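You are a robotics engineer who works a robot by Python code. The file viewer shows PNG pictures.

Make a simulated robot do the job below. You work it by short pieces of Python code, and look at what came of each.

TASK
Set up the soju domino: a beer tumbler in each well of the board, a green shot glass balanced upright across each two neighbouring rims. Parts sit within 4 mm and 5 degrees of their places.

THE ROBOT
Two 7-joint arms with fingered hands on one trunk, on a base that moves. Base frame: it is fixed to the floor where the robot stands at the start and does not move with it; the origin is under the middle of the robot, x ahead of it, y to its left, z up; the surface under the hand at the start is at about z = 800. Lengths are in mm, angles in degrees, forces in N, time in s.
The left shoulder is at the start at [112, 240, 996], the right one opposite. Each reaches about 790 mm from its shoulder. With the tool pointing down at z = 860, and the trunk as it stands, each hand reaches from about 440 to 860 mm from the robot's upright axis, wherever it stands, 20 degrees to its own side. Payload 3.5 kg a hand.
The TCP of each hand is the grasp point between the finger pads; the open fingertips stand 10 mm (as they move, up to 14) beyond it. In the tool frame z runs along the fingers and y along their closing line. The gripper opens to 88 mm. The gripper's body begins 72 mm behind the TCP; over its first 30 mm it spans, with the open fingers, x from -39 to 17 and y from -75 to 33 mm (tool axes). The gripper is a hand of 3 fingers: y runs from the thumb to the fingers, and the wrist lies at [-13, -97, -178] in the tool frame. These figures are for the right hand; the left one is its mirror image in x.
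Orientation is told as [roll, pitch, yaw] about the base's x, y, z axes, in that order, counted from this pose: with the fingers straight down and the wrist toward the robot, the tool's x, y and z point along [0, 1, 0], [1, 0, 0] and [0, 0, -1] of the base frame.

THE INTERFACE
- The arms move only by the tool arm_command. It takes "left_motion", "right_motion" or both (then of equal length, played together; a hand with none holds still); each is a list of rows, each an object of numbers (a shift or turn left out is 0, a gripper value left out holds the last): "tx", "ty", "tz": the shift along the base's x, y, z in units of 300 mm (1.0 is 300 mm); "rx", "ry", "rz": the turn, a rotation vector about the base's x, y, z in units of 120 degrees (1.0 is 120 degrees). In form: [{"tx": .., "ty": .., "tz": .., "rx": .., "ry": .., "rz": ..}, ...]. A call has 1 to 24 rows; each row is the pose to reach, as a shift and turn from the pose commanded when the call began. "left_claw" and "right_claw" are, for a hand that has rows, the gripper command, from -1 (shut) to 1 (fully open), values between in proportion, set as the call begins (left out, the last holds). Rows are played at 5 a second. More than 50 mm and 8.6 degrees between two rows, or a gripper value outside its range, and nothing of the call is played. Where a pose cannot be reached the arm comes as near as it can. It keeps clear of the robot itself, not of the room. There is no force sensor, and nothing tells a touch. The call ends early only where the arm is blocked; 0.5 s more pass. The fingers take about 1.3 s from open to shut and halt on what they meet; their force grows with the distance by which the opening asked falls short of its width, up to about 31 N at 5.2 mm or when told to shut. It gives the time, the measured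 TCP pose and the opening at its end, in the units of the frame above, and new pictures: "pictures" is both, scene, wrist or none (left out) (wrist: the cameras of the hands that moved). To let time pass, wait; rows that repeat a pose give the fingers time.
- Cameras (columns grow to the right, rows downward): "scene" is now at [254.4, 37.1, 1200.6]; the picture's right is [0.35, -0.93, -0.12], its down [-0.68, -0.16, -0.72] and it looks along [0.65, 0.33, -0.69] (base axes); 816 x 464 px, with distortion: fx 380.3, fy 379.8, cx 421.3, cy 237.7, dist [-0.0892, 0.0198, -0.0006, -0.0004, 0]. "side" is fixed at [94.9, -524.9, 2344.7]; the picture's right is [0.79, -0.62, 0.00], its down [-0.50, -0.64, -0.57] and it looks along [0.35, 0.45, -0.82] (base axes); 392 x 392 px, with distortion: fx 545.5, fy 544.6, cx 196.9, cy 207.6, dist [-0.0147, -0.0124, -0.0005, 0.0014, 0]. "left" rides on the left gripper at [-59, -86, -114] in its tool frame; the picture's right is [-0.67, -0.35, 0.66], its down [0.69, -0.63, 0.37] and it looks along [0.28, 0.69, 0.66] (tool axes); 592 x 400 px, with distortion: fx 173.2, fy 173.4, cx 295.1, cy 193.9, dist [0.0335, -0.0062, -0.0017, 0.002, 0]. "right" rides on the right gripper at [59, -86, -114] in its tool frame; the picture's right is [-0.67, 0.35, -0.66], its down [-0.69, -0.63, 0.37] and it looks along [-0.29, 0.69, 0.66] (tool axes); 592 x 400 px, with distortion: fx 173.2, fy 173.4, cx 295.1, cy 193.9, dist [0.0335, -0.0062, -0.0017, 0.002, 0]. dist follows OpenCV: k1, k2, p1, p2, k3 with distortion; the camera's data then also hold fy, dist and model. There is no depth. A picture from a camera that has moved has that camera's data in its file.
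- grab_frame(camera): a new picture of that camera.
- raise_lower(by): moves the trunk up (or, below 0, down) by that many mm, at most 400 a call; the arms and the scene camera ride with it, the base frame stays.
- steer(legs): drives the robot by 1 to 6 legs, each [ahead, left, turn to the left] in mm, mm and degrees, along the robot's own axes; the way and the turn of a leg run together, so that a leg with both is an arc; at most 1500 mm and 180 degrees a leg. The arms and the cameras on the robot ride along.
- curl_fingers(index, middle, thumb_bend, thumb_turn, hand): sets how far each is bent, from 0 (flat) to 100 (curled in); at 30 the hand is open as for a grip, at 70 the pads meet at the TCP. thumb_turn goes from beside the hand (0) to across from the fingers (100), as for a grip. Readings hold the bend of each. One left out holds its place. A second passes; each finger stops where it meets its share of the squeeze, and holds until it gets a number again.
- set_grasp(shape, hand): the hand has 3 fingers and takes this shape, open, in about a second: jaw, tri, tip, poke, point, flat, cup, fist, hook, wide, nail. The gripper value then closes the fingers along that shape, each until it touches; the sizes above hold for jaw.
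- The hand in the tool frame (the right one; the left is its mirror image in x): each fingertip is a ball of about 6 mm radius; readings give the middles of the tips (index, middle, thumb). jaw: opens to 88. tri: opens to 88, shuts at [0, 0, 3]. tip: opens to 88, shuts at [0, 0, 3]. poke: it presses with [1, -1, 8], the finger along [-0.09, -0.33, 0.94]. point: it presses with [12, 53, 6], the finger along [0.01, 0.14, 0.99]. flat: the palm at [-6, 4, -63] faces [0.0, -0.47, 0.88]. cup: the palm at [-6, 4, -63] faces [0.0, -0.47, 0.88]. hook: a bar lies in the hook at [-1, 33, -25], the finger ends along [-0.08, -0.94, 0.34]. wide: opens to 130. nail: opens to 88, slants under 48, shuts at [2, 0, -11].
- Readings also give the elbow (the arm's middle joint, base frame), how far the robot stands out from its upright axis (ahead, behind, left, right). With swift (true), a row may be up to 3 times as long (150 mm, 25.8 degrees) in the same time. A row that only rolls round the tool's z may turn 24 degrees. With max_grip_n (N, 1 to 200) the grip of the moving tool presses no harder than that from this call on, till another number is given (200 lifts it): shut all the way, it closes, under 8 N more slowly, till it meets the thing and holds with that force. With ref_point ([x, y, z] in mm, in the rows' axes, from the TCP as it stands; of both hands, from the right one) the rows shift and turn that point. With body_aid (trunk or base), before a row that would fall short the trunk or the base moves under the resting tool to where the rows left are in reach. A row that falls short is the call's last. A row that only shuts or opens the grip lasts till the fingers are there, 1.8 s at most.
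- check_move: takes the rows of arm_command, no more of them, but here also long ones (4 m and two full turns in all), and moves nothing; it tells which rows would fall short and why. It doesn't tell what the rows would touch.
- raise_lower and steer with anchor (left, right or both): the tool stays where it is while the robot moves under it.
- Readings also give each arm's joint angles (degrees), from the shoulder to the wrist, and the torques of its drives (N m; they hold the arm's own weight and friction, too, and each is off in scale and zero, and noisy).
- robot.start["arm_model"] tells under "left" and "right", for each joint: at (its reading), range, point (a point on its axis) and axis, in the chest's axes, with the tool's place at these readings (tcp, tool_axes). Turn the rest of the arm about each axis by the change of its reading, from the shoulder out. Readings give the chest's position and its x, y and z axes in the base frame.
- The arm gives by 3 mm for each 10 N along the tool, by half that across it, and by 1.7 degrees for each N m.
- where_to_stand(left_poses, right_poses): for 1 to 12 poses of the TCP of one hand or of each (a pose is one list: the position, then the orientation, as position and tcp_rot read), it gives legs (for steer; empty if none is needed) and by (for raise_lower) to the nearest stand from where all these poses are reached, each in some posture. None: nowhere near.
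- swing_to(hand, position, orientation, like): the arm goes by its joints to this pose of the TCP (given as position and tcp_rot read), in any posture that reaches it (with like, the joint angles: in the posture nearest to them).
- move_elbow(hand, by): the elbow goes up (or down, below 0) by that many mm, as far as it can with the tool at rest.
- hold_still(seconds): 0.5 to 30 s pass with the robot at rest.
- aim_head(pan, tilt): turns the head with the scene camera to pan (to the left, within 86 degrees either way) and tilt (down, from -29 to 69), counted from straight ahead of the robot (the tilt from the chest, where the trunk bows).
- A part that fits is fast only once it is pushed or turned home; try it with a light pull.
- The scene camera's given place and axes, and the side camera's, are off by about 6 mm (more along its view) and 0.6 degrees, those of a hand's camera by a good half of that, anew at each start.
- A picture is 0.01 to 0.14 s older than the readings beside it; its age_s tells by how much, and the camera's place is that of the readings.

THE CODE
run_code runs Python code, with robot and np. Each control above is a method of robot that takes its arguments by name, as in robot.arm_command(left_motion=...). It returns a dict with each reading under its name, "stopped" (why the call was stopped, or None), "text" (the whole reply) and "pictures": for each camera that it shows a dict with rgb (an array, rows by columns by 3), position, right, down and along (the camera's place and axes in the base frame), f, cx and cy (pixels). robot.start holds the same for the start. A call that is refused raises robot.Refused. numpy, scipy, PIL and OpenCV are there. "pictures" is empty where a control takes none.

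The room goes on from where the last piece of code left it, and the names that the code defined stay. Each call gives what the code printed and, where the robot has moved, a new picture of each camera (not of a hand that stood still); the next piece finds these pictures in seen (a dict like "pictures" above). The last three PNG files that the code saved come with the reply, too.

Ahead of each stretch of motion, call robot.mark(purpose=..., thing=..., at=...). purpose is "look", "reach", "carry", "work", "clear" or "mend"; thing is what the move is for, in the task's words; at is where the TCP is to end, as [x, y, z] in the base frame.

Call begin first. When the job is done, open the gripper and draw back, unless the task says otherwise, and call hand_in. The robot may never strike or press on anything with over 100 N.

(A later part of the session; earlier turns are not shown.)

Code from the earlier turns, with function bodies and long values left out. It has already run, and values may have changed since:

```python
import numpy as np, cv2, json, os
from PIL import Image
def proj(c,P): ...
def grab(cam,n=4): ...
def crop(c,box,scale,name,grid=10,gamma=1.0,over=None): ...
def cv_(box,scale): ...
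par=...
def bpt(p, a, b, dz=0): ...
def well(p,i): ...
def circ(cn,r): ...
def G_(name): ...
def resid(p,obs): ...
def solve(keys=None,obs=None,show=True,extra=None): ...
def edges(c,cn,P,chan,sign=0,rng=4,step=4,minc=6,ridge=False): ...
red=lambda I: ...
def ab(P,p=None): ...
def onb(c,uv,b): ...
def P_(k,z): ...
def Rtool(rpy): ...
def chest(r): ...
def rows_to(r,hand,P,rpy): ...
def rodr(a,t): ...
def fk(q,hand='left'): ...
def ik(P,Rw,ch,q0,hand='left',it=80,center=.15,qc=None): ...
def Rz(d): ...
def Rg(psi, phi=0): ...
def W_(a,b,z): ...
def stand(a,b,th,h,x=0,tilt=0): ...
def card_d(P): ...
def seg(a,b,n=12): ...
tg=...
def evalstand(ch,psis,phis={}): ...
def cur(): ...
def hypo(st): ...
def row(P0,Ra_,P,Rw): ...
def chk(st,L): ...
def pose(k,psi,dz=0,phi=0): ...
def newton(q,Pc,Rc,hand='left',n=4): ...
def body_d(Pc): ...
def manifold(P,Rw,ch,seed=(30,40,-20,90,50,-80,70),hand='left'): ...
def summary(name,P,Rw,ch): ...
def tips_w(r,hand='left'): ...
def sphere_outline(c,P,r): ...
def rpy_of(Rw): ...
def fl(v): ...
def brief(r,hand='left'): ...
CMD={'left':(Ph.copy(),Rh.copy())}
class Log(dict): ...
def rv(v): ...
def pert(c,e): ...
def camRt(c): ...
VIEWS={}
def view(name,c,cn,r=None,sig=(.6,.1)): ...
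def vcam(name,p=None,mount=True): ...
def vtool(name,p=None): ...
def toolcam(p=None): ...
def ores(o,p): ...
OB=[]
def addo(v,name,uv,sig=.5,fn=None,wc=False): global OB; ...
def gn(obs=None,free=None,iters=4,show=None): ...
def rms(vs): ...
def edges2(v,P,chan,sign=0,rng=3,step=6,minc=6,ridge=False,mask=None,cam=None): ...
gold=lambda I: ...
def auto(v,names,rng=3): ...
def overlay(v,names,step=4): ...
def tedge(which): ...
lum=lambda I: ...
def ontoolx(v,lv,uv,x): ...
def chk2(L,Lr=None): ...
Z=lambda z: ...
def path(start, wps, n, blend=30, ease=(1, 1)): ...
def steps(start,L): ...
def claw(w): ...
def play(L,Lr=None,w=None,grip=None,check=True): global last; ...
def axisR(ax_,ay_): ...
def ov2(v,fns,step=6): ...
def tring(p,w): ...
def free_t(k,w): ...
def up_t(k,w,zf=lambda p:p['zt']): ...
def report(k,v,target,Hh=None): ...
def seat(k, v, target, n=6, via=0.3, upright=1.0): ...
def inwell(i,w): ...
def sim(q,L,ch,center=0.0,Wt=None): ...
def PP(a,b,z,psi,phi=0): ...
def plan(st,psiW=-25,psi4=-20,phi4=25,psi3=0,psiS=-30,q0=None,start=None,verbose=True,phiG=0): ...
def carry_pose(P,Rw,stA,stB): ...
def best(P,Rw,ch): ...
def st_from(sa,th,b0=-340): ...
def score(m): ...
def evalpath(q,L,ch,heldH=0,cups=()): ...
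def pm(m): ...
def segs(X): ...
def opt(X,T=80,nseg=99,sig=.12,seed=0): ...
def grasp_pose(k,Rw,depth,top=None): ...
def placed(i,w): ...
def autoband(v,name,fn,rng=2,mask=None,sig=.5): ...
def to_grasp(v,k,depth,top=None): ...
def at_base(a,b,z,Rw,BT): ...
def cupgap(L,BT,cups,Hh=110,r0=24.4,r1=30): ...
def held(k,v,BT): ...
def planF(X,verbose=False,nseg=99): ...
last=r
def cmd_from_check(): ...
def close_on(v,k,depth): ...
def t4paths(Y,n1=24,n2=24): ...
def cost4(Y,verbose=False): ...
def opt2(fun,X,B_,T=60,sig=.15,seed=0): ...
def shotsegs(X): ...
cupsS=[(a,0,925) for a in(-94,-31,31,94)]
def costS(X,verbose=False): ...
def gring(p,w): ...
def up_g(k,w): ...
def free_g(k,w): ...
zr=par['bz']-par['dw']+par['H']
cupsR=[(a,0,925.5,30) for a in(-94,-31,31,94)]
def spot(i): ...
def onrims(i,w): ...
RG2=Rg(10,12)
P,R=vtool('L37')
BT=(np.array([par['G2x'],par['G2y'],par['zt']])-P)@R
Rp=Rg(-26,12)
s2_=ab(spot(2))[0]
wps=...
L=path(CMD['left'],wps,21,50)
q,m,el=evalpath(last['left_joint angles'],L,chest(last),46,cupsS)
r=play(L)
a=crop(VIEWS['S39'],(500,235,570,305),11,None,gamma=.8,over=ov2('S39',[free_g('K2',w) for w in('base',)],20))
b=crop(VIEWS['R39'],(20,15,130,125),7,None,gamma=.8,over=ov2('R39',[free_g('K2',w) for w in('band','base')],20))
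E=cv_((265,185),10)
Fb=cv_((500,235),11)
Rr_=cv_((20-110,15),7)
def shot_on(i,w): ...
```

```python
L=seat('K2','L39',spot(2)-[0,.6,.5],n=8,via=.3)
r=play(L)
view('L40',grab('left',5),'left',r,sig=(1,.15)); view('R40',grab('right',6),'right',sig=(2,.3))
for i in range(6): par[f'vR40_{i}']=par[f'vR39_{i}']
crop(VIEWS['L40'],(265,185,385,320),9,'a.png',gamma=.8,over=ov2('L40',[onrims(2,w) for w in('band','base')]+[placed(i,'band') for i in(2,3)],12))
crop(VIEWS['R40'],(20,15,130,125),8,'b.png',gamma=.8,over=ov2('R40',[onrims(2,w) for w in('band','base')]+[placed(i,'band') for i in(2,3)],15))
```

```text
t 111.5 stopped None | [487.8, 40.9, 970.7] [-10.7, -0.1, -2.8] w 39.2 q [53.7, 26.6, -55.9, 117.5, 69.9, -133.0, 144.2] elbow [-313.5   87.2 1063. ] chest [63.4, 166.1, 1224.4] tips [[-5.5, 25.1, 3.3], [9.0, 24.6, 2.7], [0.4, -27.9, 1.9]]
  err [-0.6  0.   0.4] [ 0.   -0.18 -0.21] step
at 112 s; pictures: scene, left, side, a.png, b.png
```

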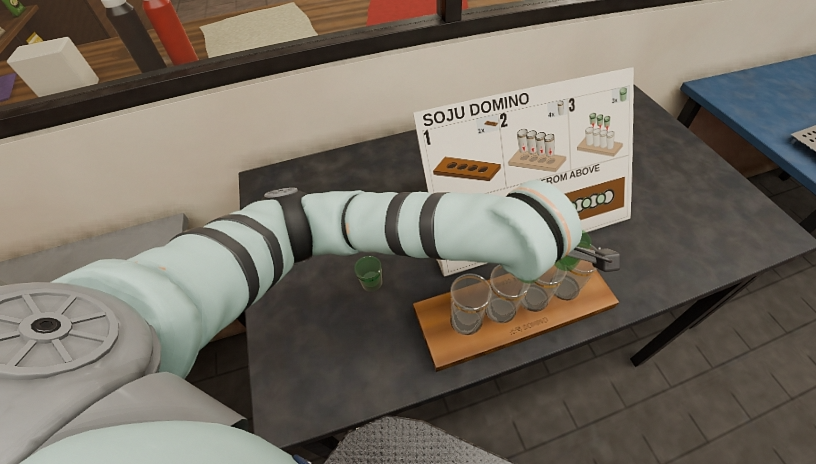

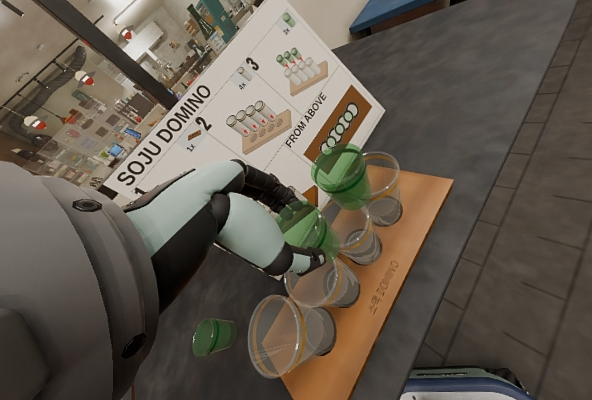

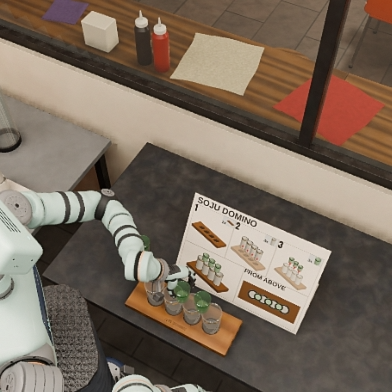

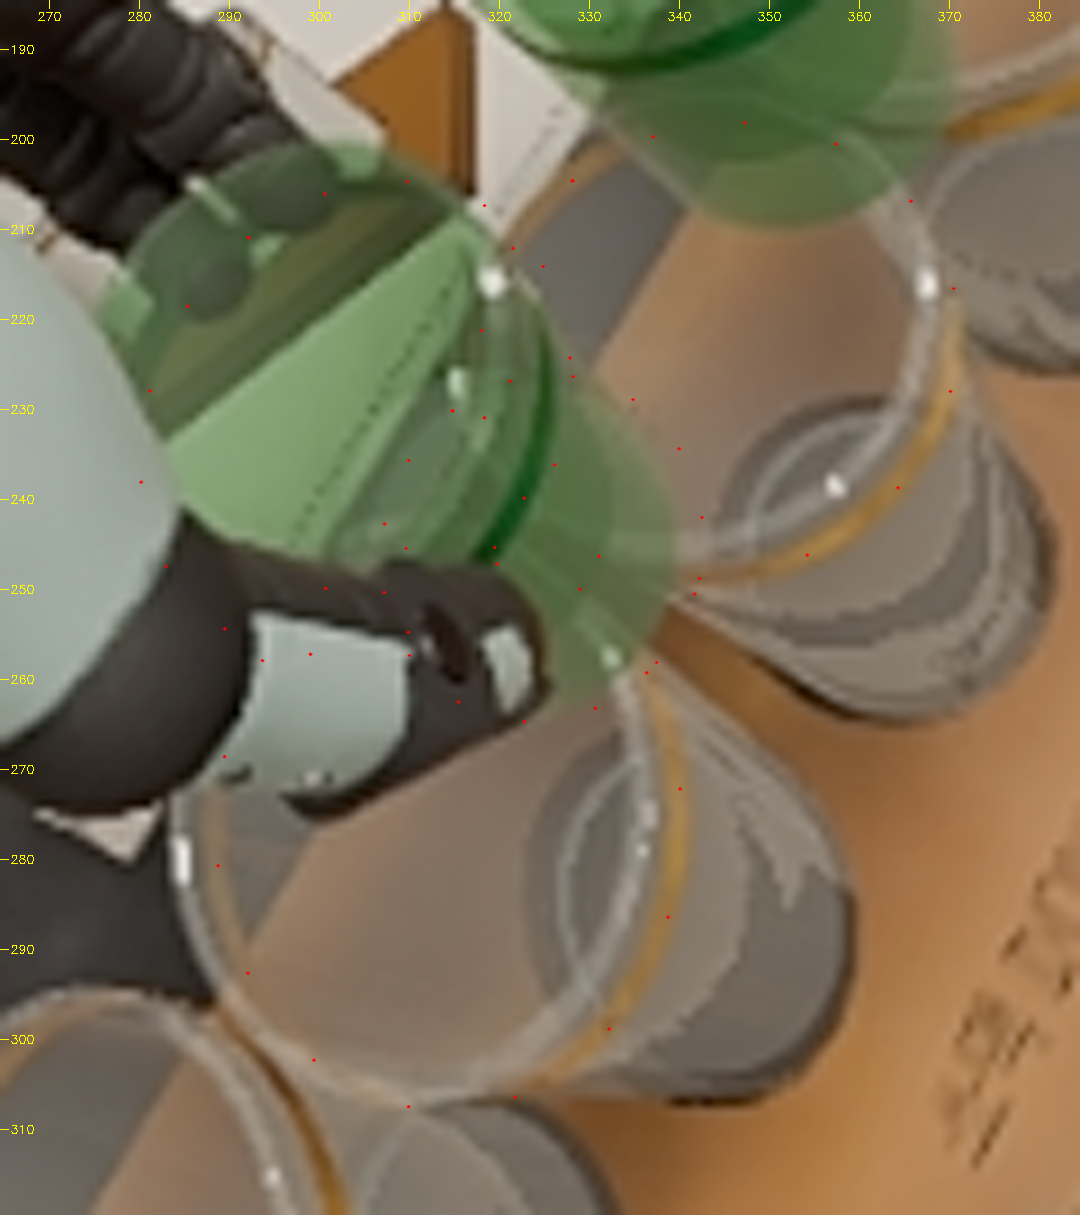

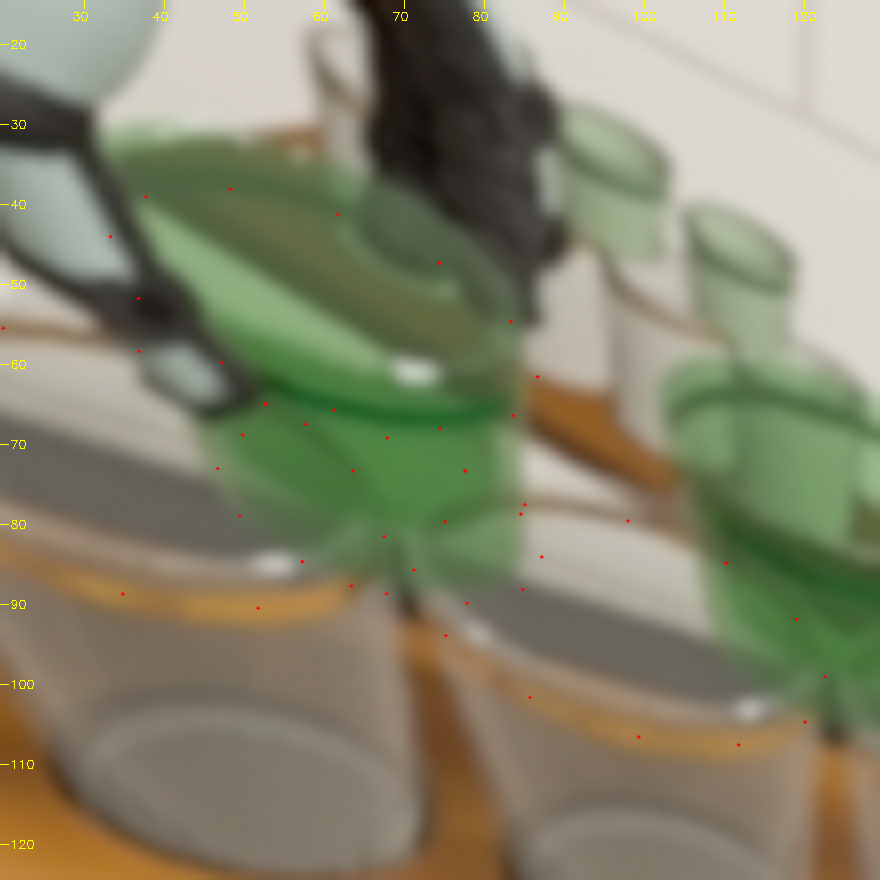

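```python
E=cv_((265,185),9); Rr_=cv_((20,15),8)
held('K2b','L40',[9.6,-.6,46.1])
addo('L40','K2b.band',E([140,372,162,318,355,186,395,184,545,370,543,425,531,475,512,520,487,553]),.5,free_g('K2b','band'))
addo('L40','K2b.base',E([655,465,675,520,678,570,665,618,635,662,595,693,555,708]),.6,free_g('K2b','base'))
addo('R40','K2b.band',Rr_([140,182,220,182,290,195,345,215,270,385,330,405,400,418,470,416]),.7,free_g('K2b','band'))
addo('R40','K2b.base',Rr_([225,485,280,535,350,570,430,588,490,586,522,560]),.8,free_g('K2b','base'))
addo('L40','P3.band',E([520,235,560,187,600,158,955,340,947,400,918,460,875,512,807,556,730,578]),.5,placed(3,'band'))
addo('L40','P2.band',E([210,820,218,890,660,705,678,790,674,880,650,960,610,1025,545,1080]),.5,placed(2,'band'))
addo('L40','P1.band',E([15,1058,70,1020,235,1030,295,1105,337,1200]),.6,placed(1,'band'))
for it,rng in enumerate([3,1.5]):
    auto('L40',['EN.top'],rng); auto('R40',['EN.top','ER.top'],rng)
    e=edges2('L40',G_('ER.top')(par),red,rng=rng,step=3); addo('L40','ER.top',e[e[:,0]>404],.6)
    for i in (2,3): autoband('R40',f'P{i}.band',placed(i,'band'),rng=min(rng,2.5),sig=.8)
    gn(obs=[o for o in OB if o['v'] in('L40','R40')],free=lambda k:k[:4] in('vL40','vR40') or k[:3]=='K2b',iters=6,show=(lambda k:k[0]=='K') if it else None)
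rms(['L40','R40']); report('K2b','L40',spot(2),par['h']); print(ab([par['K2b'+a] for a in 'xyz']),ab(spot(2)))
```

```text
cost 19 112 K2bax 0.33±0.7; K2bay -0.82±0.5; K2bx 488.41±0.5; K2by 41.52±0.5; K2bz 924.54±0.7
L40 K2b.band 9 0.22 | L40 K2b.base 7 0.46 | R40 K2b.band 8 0.38 | R40 K2b.base 6 0.72 | L40 P3.band 9 0.19 | L40 P2.band 8 0.20 | L40 P1.band 5 0.27 | L40 EN.top 8 0.20 | R40 EN.top 7 0.17 | R40 ER.top 10 0.13 | L40 ER.top 7 0.15 | R40 P2.band 14 0.13 | R40 P3.band 14 0.33
tool [488.6  40.  971.7] base [488.4  41.5 924.5] in tool [10.3 -0.2 46. ] top in tool [-0.4 -1.1 -8.1] lean 0.33 -0.82 target-base [-1.7 -2.1  0.2] sig [np.float64(0.5), np.float64(0.5), np.float64(0.7), np.float64(0.7), np.float64(0.5)]
[[ -0.6   1.9 924.5]] [[  0.6  -0.5 924.7]]
at 112 s; pictures: none, as the robot has not moved
```

```python
P0,Rc=CMD['left']; d=np.array([-1.7,-2.0,0])
L=[(P0+Z(2),Rc),(P0+Z(3)+.6*d,Rc),(P0+Z(2.5)+d,Rc),(P0+Z(.8)+d,Rc),(P0+d,Rc)]
r=play(L)
view('L41',grab('left',5),'left',r,sig=(1,.15)); view('R41',grab('right',6),'right',sig=(2,.3))
for i in range(6): par[f'vR41_{i}']=par[f'vR40_{i}']
crop(VIEWS['L41'],(265,185,385,320),9,'a.png',gamma=.8,over=ov2('L41',[onrims(2,w) for w in('band','base')]+[placed(i,'band') for i in(2,3)],12))
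crop(VIEWS['R41'],(20,15,130,125),8,'b.png',gamma=.8,over=ov2('R41',[onrims(2,w) for w in('band','base')]+[placed(i,'band') for i in(2,3)],15))
```

```text
t 113.6 stopped None | [486.8, 39.7, 970.2] [-10.7, -0.1, -2.8] w 39.2 q [53.6, 26.5, -55.9, 117.5, 69.7, -132.9, 144.1] elbow [-311.2   90.2 1061.1] chest [62.3, 165.8, 1223.6] tips [[-5.5, 25.1, 3.3], [9.0, 24.6, 2.7], [0.4, -28.1, 2.1]]
  err [ 0.1  0.8 -0.1] [ 0.   -0.18 -0.21] step
at 114 s; pictures: scene, side, a.png, b.png
```

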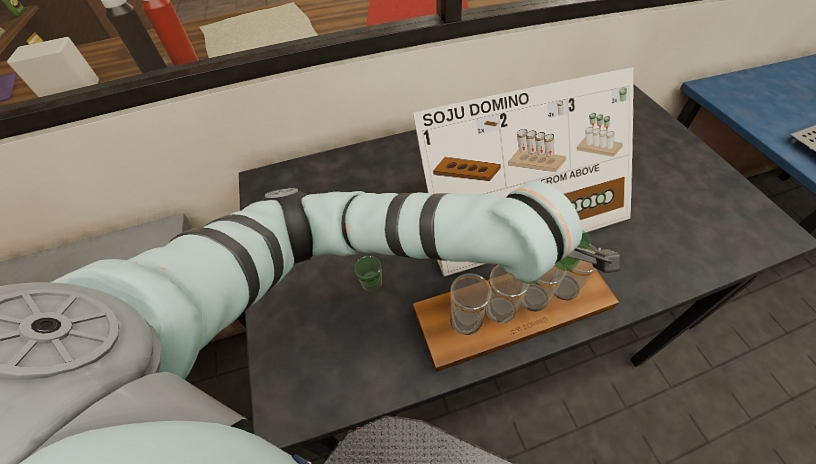

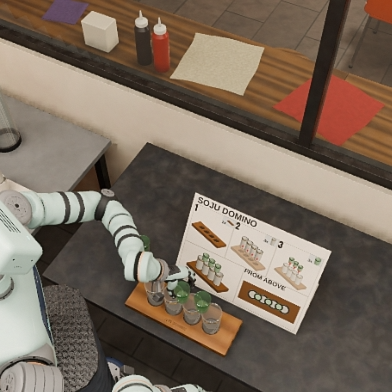

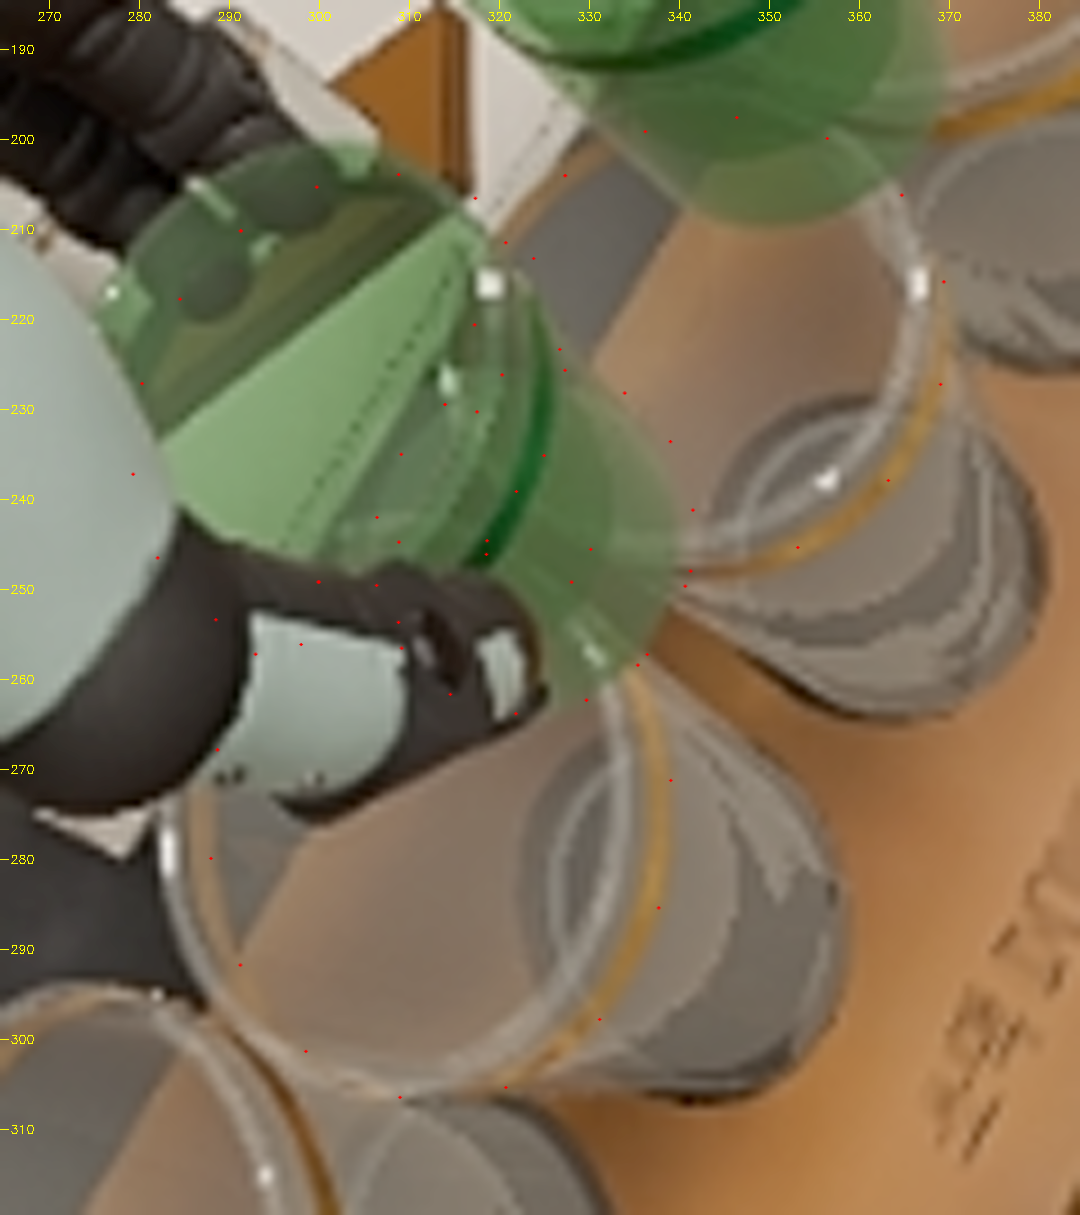

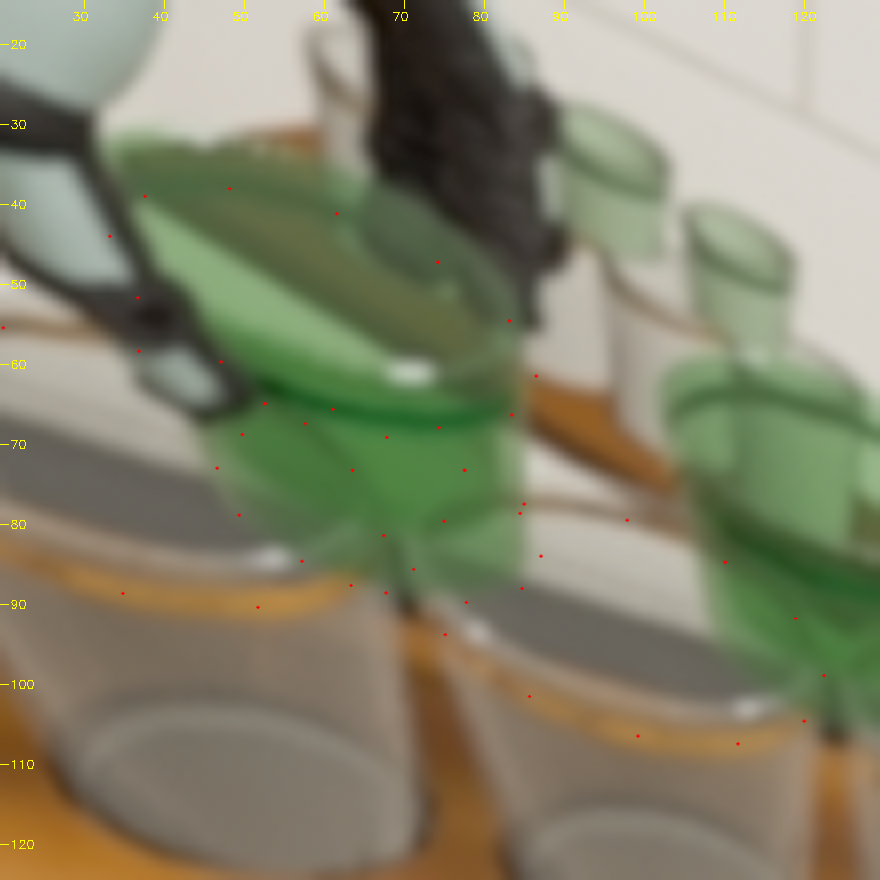

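```python
held('K2c','L41',[10.3,-.2,46.0])
addo('L41','K2c.band',E([138,372,160,318,355,187,395,185,543,370,541,425,529,475,510,520,484,555]),.5,free_g('K2c','band'))
addo('L41','K2c.base',E([657,465,677,520,680,570,667,618,637,662,597,693,555,708]),.6,free_g('K2c','base'))
addo('R41','K2c.band',Rr_([140,184,220,184,290,197,345,217,270,387,330,407,400,420,470,418]),.7,free_g('K2c','band'))
addo('R41','K2c.base',Rr_([225,487,280,537,350,572,430,590,490,588,524,562]),.8,free_g('K2c','base'))
for i in (2,3): par[f'U{i}a']=par[f'P{i}a']; par[f'U{i}b']=par[f'P{i}b']
def placedU(i,w,pre='U'):
    def f(p):
        z,r_=tring(p,w); return circ(bpt(p,(i-2.5)*p['pitch']+p[f'{pre}{i}a'],p[f'{pre}{i}b'],z-p['dw']),r_)
    return f
addo('L41','P3.band',E([510,232,550,185,590,156,946,340,938,398,909,458,866,510,797,553,720,575]),.5,placedU(3,'band'))
addo('L41','P2.band',E([200,820,208,890,640,700,659,785,655,875,632,955,592,1020,530,1077]),.5,placedU(2,'band'))
addo('L41','P1.band',E([15,1050,65,1017,228,1030,287,1105,329,1200]),.6,placed(1,'band'))
for it,rng in enumerate([3,1.5]):
    auto('L41',['EN.top'],rng); auto('R41',['EN.top','ER.top'],rng)
    e=edges2('L41',G_('ER.top')(par),red,rng=rng,step=3); addo('L41','ER.top',e[e[:,0]>404],.6)
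    autoband('L41','P1.band',placed(1,'band'),rng=2)
    for i in (2,3): autoband('R41',f'P{i}.band',placedU(i,'band'),rng=min(rng,2.5),sig=.8)
    gn(obs=[o for o in OB if o['v'] in('L41','R41')],free=lambda k:k[:4] in('vL41','vR41') or k[:3]=='K2c' or k[0]=='U',iters=6,show=(lambda k:k[0] in 'KU') if it else None)
rms(['L41','R41']); report('K2c','L41',spot(2),par['h']); print(ab([par['K2c'+a] for a in 'xyz']),ab(spot(2)),[round(par[k],1) for k in('P2a','P2b','P3a','P3b')])
```

```text
cost 27 132 K2cax -0.21±0.7; K2cay -0.84±0.5; K2cx 487.04±0.5; K2cy 40.67±0.5; K2cz 924.78±0.7; U2a 0.30±0.4; U2b -0.70±0.2; U3a 0.81±0.4; U3b -0.75±0.3
L41 K2c.band 9 0.19 | L41 K2c.base 7 0.49 | R41 K2c.band 8 0.29 | R41 K2c.base 6 0.83 | L41 P3.band 9 0.29 | L41 P2.band 8 0.14 | L41 EN.top 8 0.09 | R41 EN.top 7 0.24 | R41 ER.top 10 0.09 | L41 ER.top 7 0.16 | L41 P1.band 25 0.35 | R41 P2.band 14 0.15 | R41 P3.band 14 0.33
tool [487.7  39.5 971.1] base [487.   40.7 924.8] in tool [ 9.9 -0.7 45.3] top in tool [-0.4 -1.6 -8.9] lean -0.21 -0.84 target-base [-0.3 -1.2 -0.1] sig [np.float64(0.5), np.float64(0.5), np.float64(0.7), np.float64(0.7), np.float64(0.5)]
[[ -0.4   0.3 924.8]] [[  0.6  -0.5 924.7]] [np.float64(0.9), np.float64(-1.1), np.float64(1.2), np.float64(-0.5)]
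at 114 s; pictures: none, as the robot has not moved
```

```python
robot.mark(purpose='clear',thing='green shot glass',at=fl(CMD['left'][0]))
play([CMD['left']],w=68,check=False)
print(last['text'][:1500])
```

```text
t 115.0 stopped None | [488.8, 39.5, 970.1] [-10.7, 0.0, -2.8] w 67.9 q [53.6, 26.4, -56.0, 117.5, 69.7, -133.0, 144.2] elbow [-311.2   90.2 1061.1] chest [62.8, 166.0, 1223.5] tips [[-4.5, 40.0, 2.7], [9.7, 40.0, 1.9], [0.3, -41.2, 3.3]]
  err [ 2.1  0.6 -0.2] [ 0.   -0.08 -0.21] step 
t: 115.0
left_position: [488.8, 39.5, 970.1]
left_tcp_rot: [-10.7, 0.0, -2.8]
left_gripper_width: 67.9
left_shape: jaw
left_bend: [39.0, 39.0, 39.0, 99.0]
left_fingertips: [[-4.5, 40.0, 2.7], [9.7, 40.0, 1.9], [0.3, -41.2, 3.3]]
left_joint angles: [53.6, 26.4, -56.0, 117.5, 69.7, -133.0, 144.2]
left_joint torques: [11.26, 1.47, 4.29, 3.2, -0.3, -0.11, 0.06]
left_elbow: [446.0, 361.6, 1061.1]
right_position: [271.8, -256.3, 1170.7]
right_tcp_rot: [0.1, 0.1, -19.4]
right_gripper_width: 87.6
right_shape: jaw
right_bend: [30.0, 30.0, 30.0, 97.0]
right_fingertips: [[5.6, 49.1, 1.9], [-9.7, 50.4, 3.1], [0.0, -49.9, 1.1]]
right_joint angles: [143.4, 123.7, -117.7, 143.8, -121.3, 89.0, -157.7]
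right_joint torques: [3.74, -6.43, 4.46, -1.87, -0.15, -0.31, -0.01]
right_elbow: [-85.4, -342.1, 1290.1]
left joints allow a turn about the tool's z of: [330.0, -10.0]
trunk travel left (down, up): [-299.0, 155.0]
robot x, y, heading: [73.0, 166.5, -19.5]
stands out: [490.0, 261.0, 372.0, 601.0]
chest position: [62.8, 166.0, 1223.5]
chest axes: [[0.9413, -0.3309, -0.067], [0.3317, 0.9434, 0.0011], [0.0629, -0.0233, 0.9977]]
head pan, tilt: [24.0, 49.9]
at 115 s; pictures: scene, left, side
```

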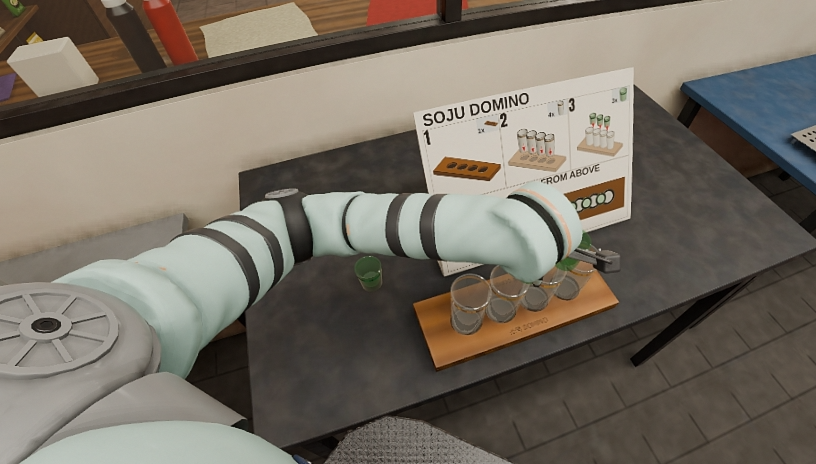

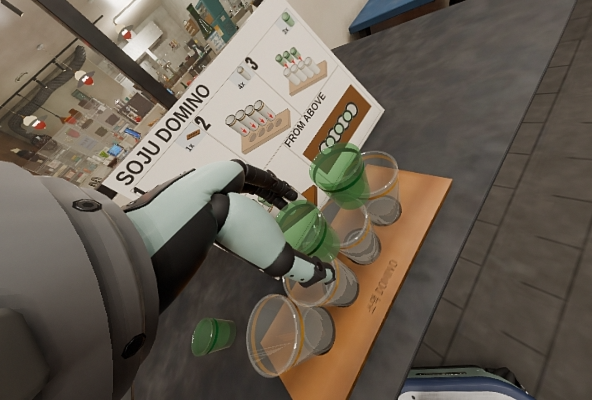

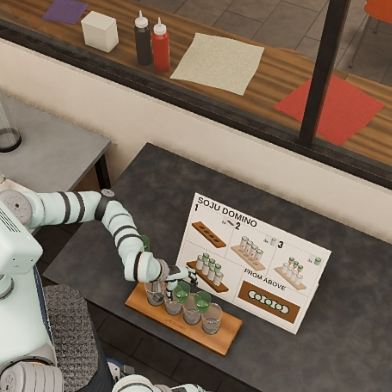

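```python
print([k for k in par if k[0] not in 'v'])
c=view('R42',grab('right',4),'right',sig=(2,.3))
for i in range(6): par[f'vR42_{i}']=par[f'vR41_{i}']
print([(o['v'],o['name']) for o in OB if o['v'] in('R41','L41','S39')])
uv=proj(vcam('R42'),np.array([spot(2)])); print(uv)
x,y=uv[0].astype(int)
fn=[onrims(2,w) for w in ('rim','base')]+[shot_on(3,w) for w in ('rim','base')]
crop(VIEWS['R42'],(x-50,y-45,x+50,y+35),10,'a.png',gamma=.8,over=ov2('R42',fn,8))
q=np.array(last['left_joint angles'])
P0,R0_=CMD['left']
print(ab(P0),R0_)
```

```text
['zt', 'bx', 'by', 'byaw', 'bz', 'L', 'W', 'pitch', 'rw', 'dw', 'H', 'Rt', 'Rb', 'hb', 'rb', 'h', 'rt', 'rbo', 'T1x', 'T1y', 'T2x', 'T2y', 'T3x', 'T3y', 'T4x', 'T4y', 'G1x', 'G1y', 'G2x', 'G2y', 'G3x', 'G3y', 'cTLx', 'cTLy', 'cTLz', 'cBLx', 'cBLy', 'cBLz', 'cTRx', 'cTRy', 'cTRz', 'cBRx', 'cBRy', 'cBRz', 'scene0', 'scene1', 'scene2', 'scene3', 'scene4', 'scene5', 'side0', 'side1', 'side2', 'side3', 'side4', 'side5', 'left0', 'left1', 'left2', 'left3', 'left4', 'left5', 'right0', 'right1', 'right2', 'right3', 'right4', 'right5', 'rtip', 'taL', 'taN', 'taF', 'taY', 'bth', 'Tax', 'Tay', 'Taz', 'Taax', 'Taay', 'ri', 'hi', 'Hr', 'H1x', 'H1y', 'H1z', 'H1ax', 'H1ay', 'P1a', 'P1b', 'H2x', 'H2y', 'H2z', 'H2ax', 'H2ay', 'P2a', 'P2b', 'H3x', 'H3y', 'H3z', 'H3ax', 'H3ay', 'P3a', 'P3b', 'H4x', 'H4y', 'H4z', 'H4ax', 'H4ay', 'H5x', 'H5y', 'H5z', 'H5ax', 'H5ay', 'P4a', 'P4b', 'gh', 'gr', 'K3x', 'K3y', 'K3z', 'K3ax', 'K3ay', 'K3bx', 'K3by', 'K3bz', 'K3bax', 'K3bay', 'K2x', 'K2y', 'K2z', 'K2ax', 'K2ay', 'Q3a', 'Q3b', 'K2bx', 'K2by', 'K2bz', 'K2bax', 'K2bay', 'K2cx', 'K2cy', 'K2cz', 'K2cax', 'K2cay', 'U2a', 'U2b', 'U3a', 'U3b']
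[('S39', 'K2.base'), ('S39', 'P3.band'), ('S39', 'EN.top'), ('S39', 'EL.top'), ('S39', 'P1.band'), ('L41', 'K2c.band'), ('L41', 'K2c.base'), ('R41', 'K2c.band'), ('R41', 'K2c.base'), ('L41', 'P3.band'), ('L41', 'P2.band'), ('L41', 'EN.top'), ('R41', 'EN.top'), ('R41', 'ER.top'), ('L41', 'ER.top'), ('L41', 'P1.band'), ('R41', 'P2.band'), ('R41', 'P3.band')]
[[67.85973032 78.83358332]]
[[  1.1  -0.7 970.3]] [[ 0.04416408  0.99897664 -0.0097577 ]
 [ 0.98159171 -0.04520804 -0.18556387]
 [-0.1858151  -0.00138282 -0.98258376]]
at 115 s; pictures: a.png
```

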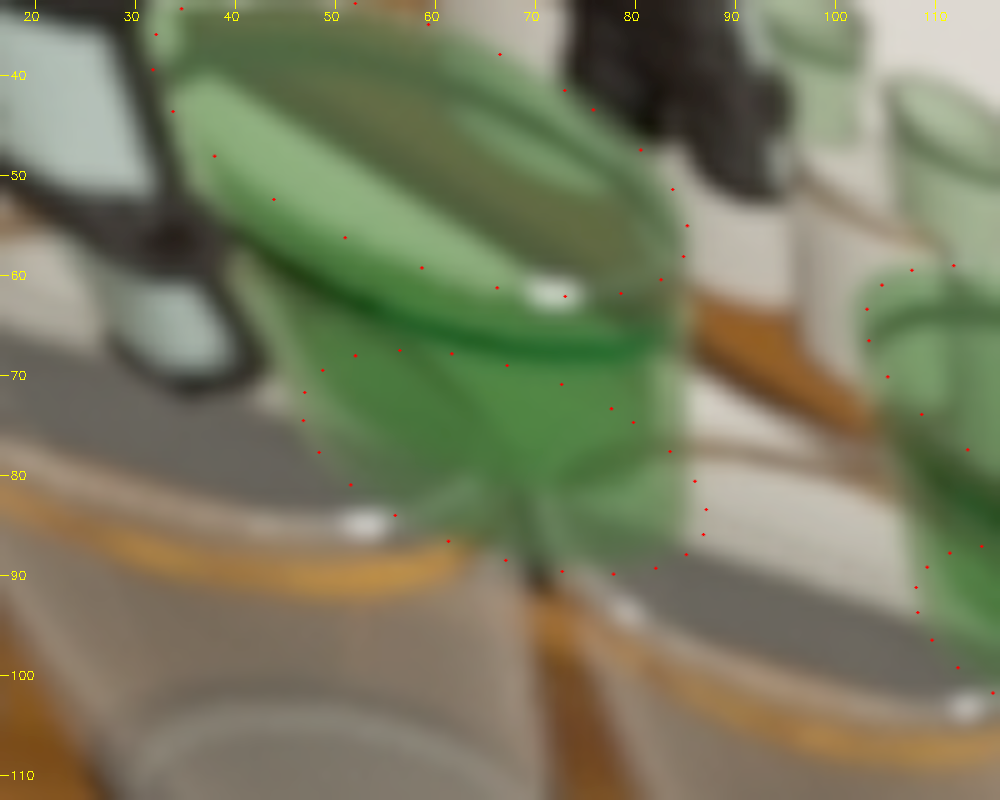

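```python
RG1=Rg(-36,14); PG1=grasp_pose('G1',RG1,12); print(ab(PG1))
cupsS2=cupsS+[(0,0,980),(63,0,980)]
for wp in ([(P0+Z(55),R0_),PP(-121,75,1015,-33,14),(PG1+Z(85),RG1),(PG1+Z(45),RG1)],
           [(P0+Z(55),R0_),PP(-140,70,1010,-33,14),(PG1+Z(85),RG1),(PG1+Z(45),RG1)],
           [(P0+Z(55),R0_),PP(-121,98,1000,-33,14),(PG1+Z(85),RG1),(PG1+Z(45),RG1)]):
    L=path(CMD['left'],wp,20,blend=35)
    qe,m,el=evalpath(q,L,chest(last),0,cupsS2); print(qe.round(),pm(m),el,np.round(steps(CMD['left'],L),1))
print(np.array([ab(p)[0] for p,_ in L]).round())
```

```text
[[-224.8  140.1  846.9]]
[  1.  60. -18. 128.  52. -70.  77.] mg=22 j=6 j4=16 j2=42 err=0 elz=1061 card=175 body=90 hand=57 wall=390 cup=120 [-608.   38. 1061.] [26.4  1.4]
[  1.  60. -18. 128.  52. -70.  77.] mg=22 j=6 j4=9 j2=42 err=0 elz=1062 card=175 body=90 hand=65 wall=390 cup=120 [-608.   39. 1062.] [26.5  1.3]
[  2.  62. -20. 128.  51. -69.  79.] mg=22 j=6 j4=24 j2=39 err=0 elz=1063 card=175 body=90 hand=44 wall=390 cup=120 [-610.   46. 1072.] [26.2  1.3]
[[   1.   -1.  972.]
 [   1.   -1.  978.]
 [   1.   -1.  991.]
 [   0.    0. 1008.]
 [  -7.    6. 1020.]
 [ -24.   20. 1020.]
 [ -45.   36. 1016.]
 [ -65.   52. 1012.]
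 [ -85.   69. 1008.]
 [-105.   85. 1003.]
 [-125.   98.  995.]
 [-146.  108.  984.]
 [-167.  117.  970.]
 [-188.  125.  956.]
 [-208.  133.  943.]
 [-222.  139.  928.]
 [-225.  140.  912.]
 [-225.  140.  899.]
 [-225.  140.  893.]
 [-225.  140.  892.]]
at 115 s; pictures: none, as the robot has not moved
```

```python
robot.mark(purpose='clear',thing='green shot glass',at=fl(L[4][0]))
robot.mark(purpose='reach',thing='last green shot glass',at=fl(PG1))
r=play(L,w=68)
c=view('L43',grab('left',4),'left',last,sig=(1,.15))
uv=proj(vcam('L43'),np.array([[par['G1x'],par['G1y'],par['zt']+30]])); print(uv)
x,y=uv[0].astype(int); box=(x-55,y-45,x+55,y+45)
crop(VIEWS['L43'],box,9,'a.png',gamma=.7,over=ov2('L43',[up_g('G1',w) for w in ('band','base')],8)); print(box)
```

```text
t 119.4 stopped None | [526.0, 301.9, 891.0] [-13.9, 0.2, -12.3] w 68.0 q [1.1, 61.0, -19.0, 128.4, 51.3, -70.3, 78.9] elbow [-610.1   45.6 1066.8] chest [62.1, 167.0, 1225.1] tips [[-4.5, 40.0, 2.7], [9.7, 40.0, 1.9], [0.3, -41.2, 3.3]]
  err [-0.1 -0.2 -0.9] [0.14 0.17 0.29] step 
[[325.17588964 250.95550225]]
(np.int64(270), np.int64(205), np.int64(380), np.int64(295))
at 119 s; pictures: scene, left, side, a.png
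```

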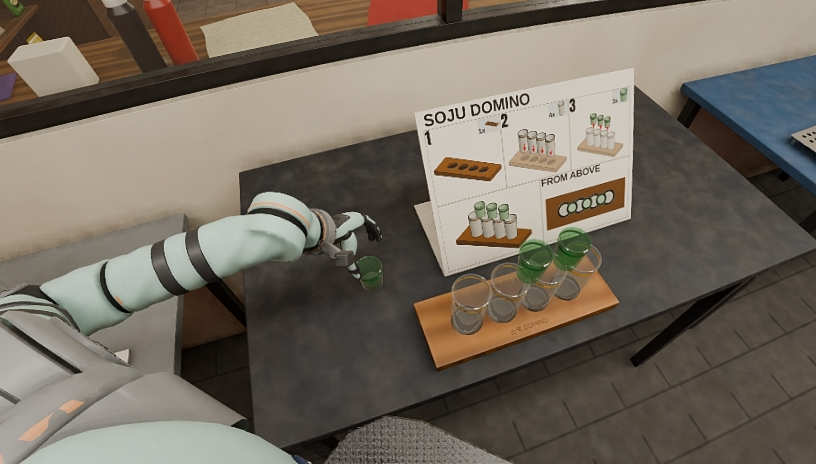

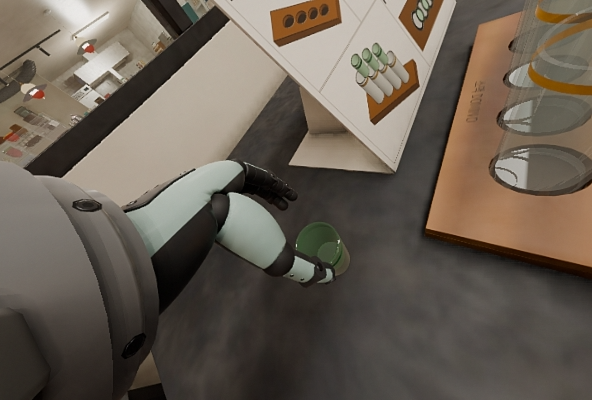

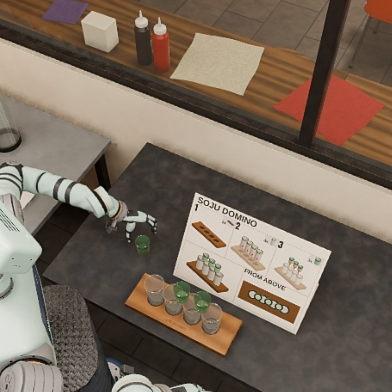

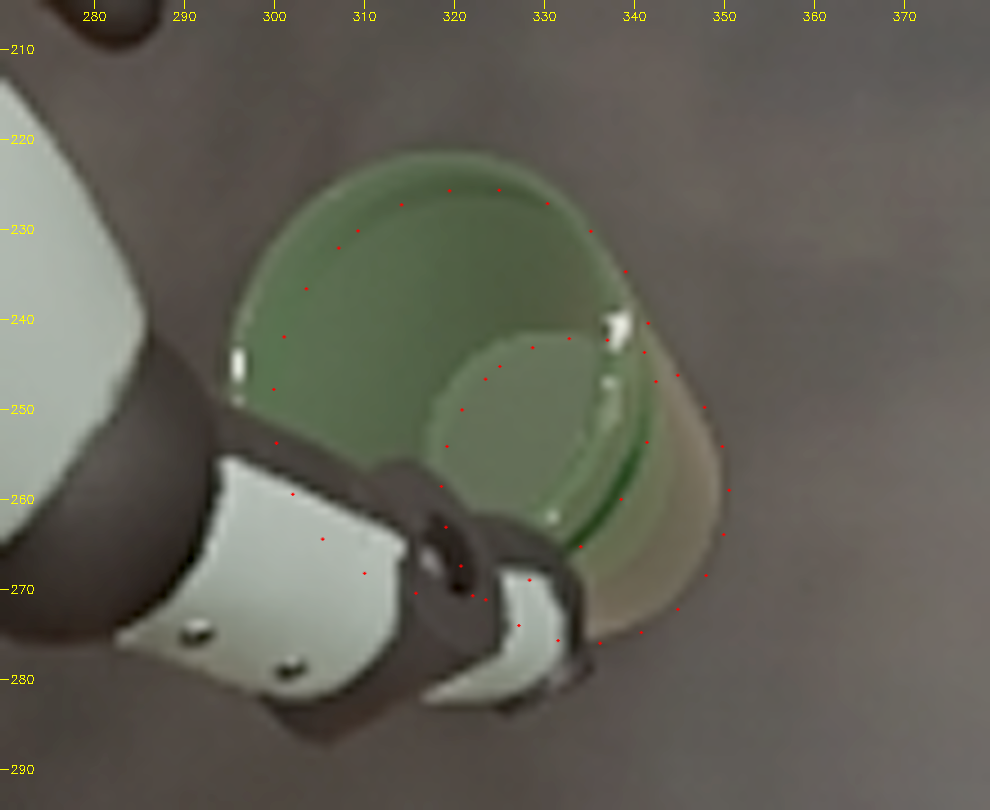

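```python
f=cv_((270,205),9)
addo('L43','G1.rim',f([(231,345),(240,300),(262,252),(300,205),(350,172),(400,155),(450,150),(500,158),(550,182),(590,222)]),.5,up_g('G1','rim'))
addo('L43','G1.base',f([(719,470),(720,510),(707,555),(680,595),(645,622),(605,636)]),.5,up_g('G1','base'))
addo('L43','G1.band',f([(636,452),(622,485),(600,517),(575,541)]),.5,up_g('G1','band'))
auto('L43',['EN.top','EL.top','EF.top'] if False else ['EN.top','EL.top'])
gn(obs=[o for o in OB if o['v']=='L43' or o['name'].startswith('G1')],free=lambda k:k.startswith('vL43') or k in('G1x','G1y'),show=lambda k:True)
crop(VIEWS['L43'],(270,205,380,295),9,'a.png',gamma=.7,over=ov2('L43',[up_g('G1',w) for w in ('rim','band','base')],8))
print(to_grasp('L43','G1',12)-CMD['left'][0])
```

```text
cost 22 74 G1x 524.47±0.2; G1y 303.39±0.2; vL43_0 0.62±0.5; vL43_1 0.91±0.4; vL43_2 1.14±0.7; vL43_3 -0.08±0.1; vL43_4 0.07±0.1; vL43_5 -0.18±0.1
[ -0.1729769   -0.18234663 -43.08019293]
at 119 s; pictures: a.png
```

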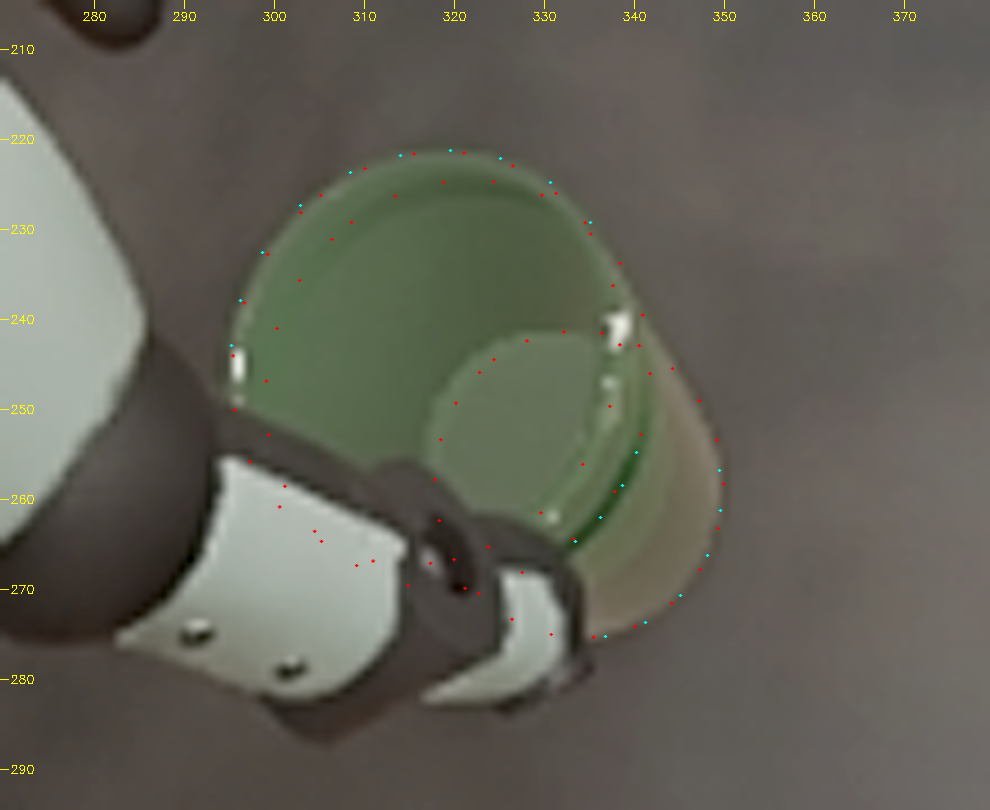

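```python
Pn=to_grasp('L43','G1',12); Pn[2]-=.8
robot.mark(purpose='reach',thing='last green shot glass',at=fl(Pn))
r=play(path(CMD['left'],[(Pn,CMD['left'][1])],7))
c=view('L44',grab('left',4),'left',last,sig=(1,.15))
for i in range(6): par[f'vL44_{i}']=par[f'vL43_{i}']
box=(265,190,375,300)
crop(VIEWS['L44'],box,9,'a.png',gamma=.7,over=ov2('L44',[up_g('G1',w) for w in ('rim','band','base')],8)); print(box)
```

```text
t 121.9 stopped None | [526.1, 302.0, 848.0] [-13.9, 0.2, -12.3] w 68.0 q [-0.3, 56.3, -22.3, 122.5, 44.4, -64.4, 74.6] elbow [-603.3   27.3 1045.2] chest [62.1, 166.9, 1225.1] tips [[-4.5, 40.0, 2.7], [9.7, 40.0, 1.9], [0.3, -41.2, 3.3]]
  err [ 0.1  0.1 -0.1] [0.14 0.17 0.29] step 
(265, 190, 375, 300)
at 122 s; pictures: scene, left, side, a.png
```

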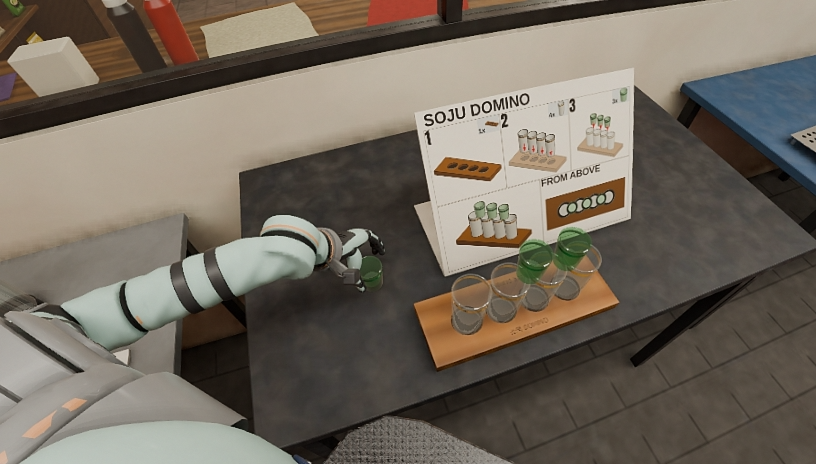

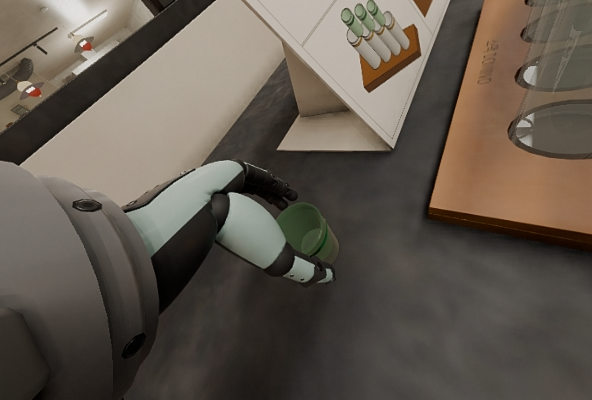

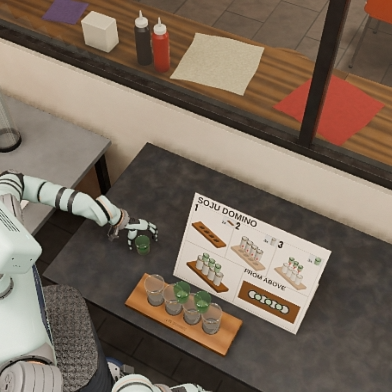

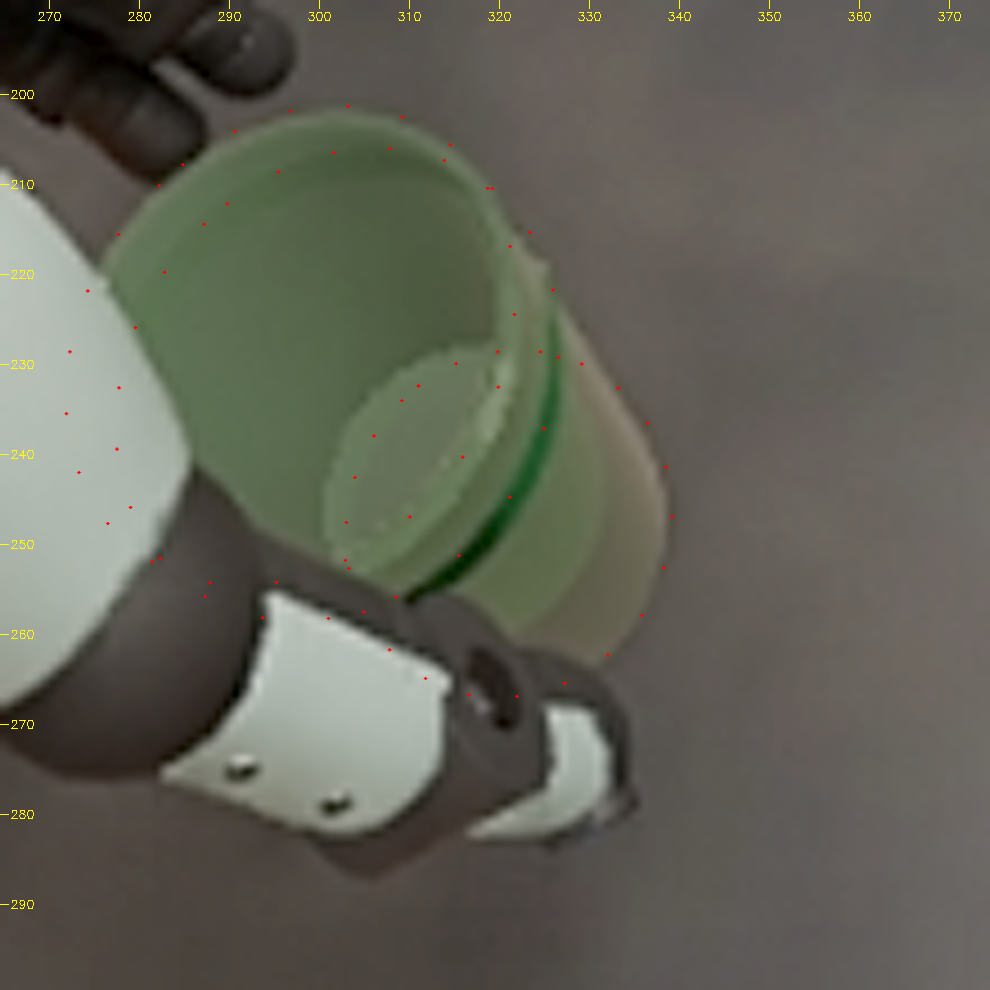

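```python
f=cv_((265,190),9)
addo('L44','G1.rim',f([(110,245),(150,193),(200,152),(260,122),(330,109),(390,117),(440,142),(480,182)]),.5,up_g('G1','rim'))
addo('L44','G1.base',f([(660,470),(670,520),(662,575),(640,620),(612,655)]),.5,up_g('G1','base'))
addo('L44','G1.band',f([(553,350),(550,410),(532,465),(503,515),(468,558),(430,588)]),.5,up_g('G1','band'))
auto('L44',['EN.top','EL.top'])
gn(obs=[o for o in OB if o['v']=='L44' or o['name'].startswith('G1')],free=lambda k:k.startswith('vL44') or k in('G1x','G1y'),show=lambda k:True)
robot.mark(purpose='reach',thing='last green shot glass',at=fl(CMD['left'][0]))
r=close_on('L44','G1',12)
c=view('L45',grab('left',4),'left',last,sig=(1,.15))
for i in range(6): par[f'vL45_{i}']=par[f'vL44_{i}']
crop(VIEWS['L45'],box,9,'a.png',gamma=.7,over=ov2('L45',[up_g('G1',w) for w in ('rim','band','base')],8)); print(box)
```

```text
cost 28 92 G1x 524.48±0.1; G1y 303.32±0.1; vL44_0 0.72±0.4; vL44_1 0.26±0.4; vL44_2 1.10±0.7; vL44_3 -0.07±0.1; vL44_4 0.09±0.1; vL44_5 -0.18±0.1
offset [-0.8  0.4  0.1]
t 124.3 stopped None | [525.8, 302.4, 848.3] [-13.9, 0.2, -12.3] w 39.4 q [-0.4, 56.4, -22.2, 122.6, 44.4, -64.3, 74.6] elbow [-605.4   27.8 1045.8] chest [62.2, 167.0, 1225.1] tips [[-4.9, 24.2, 3.1], [10.1, 25.2, 2.9], [0.0, -28.3, 2.3]]
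  err [0.6 0.1 0.2] [0.14 0.17 0.29] step 
(265, 190, 375, 300)
at 124 s; pictures: scene, left, side, a.png
```

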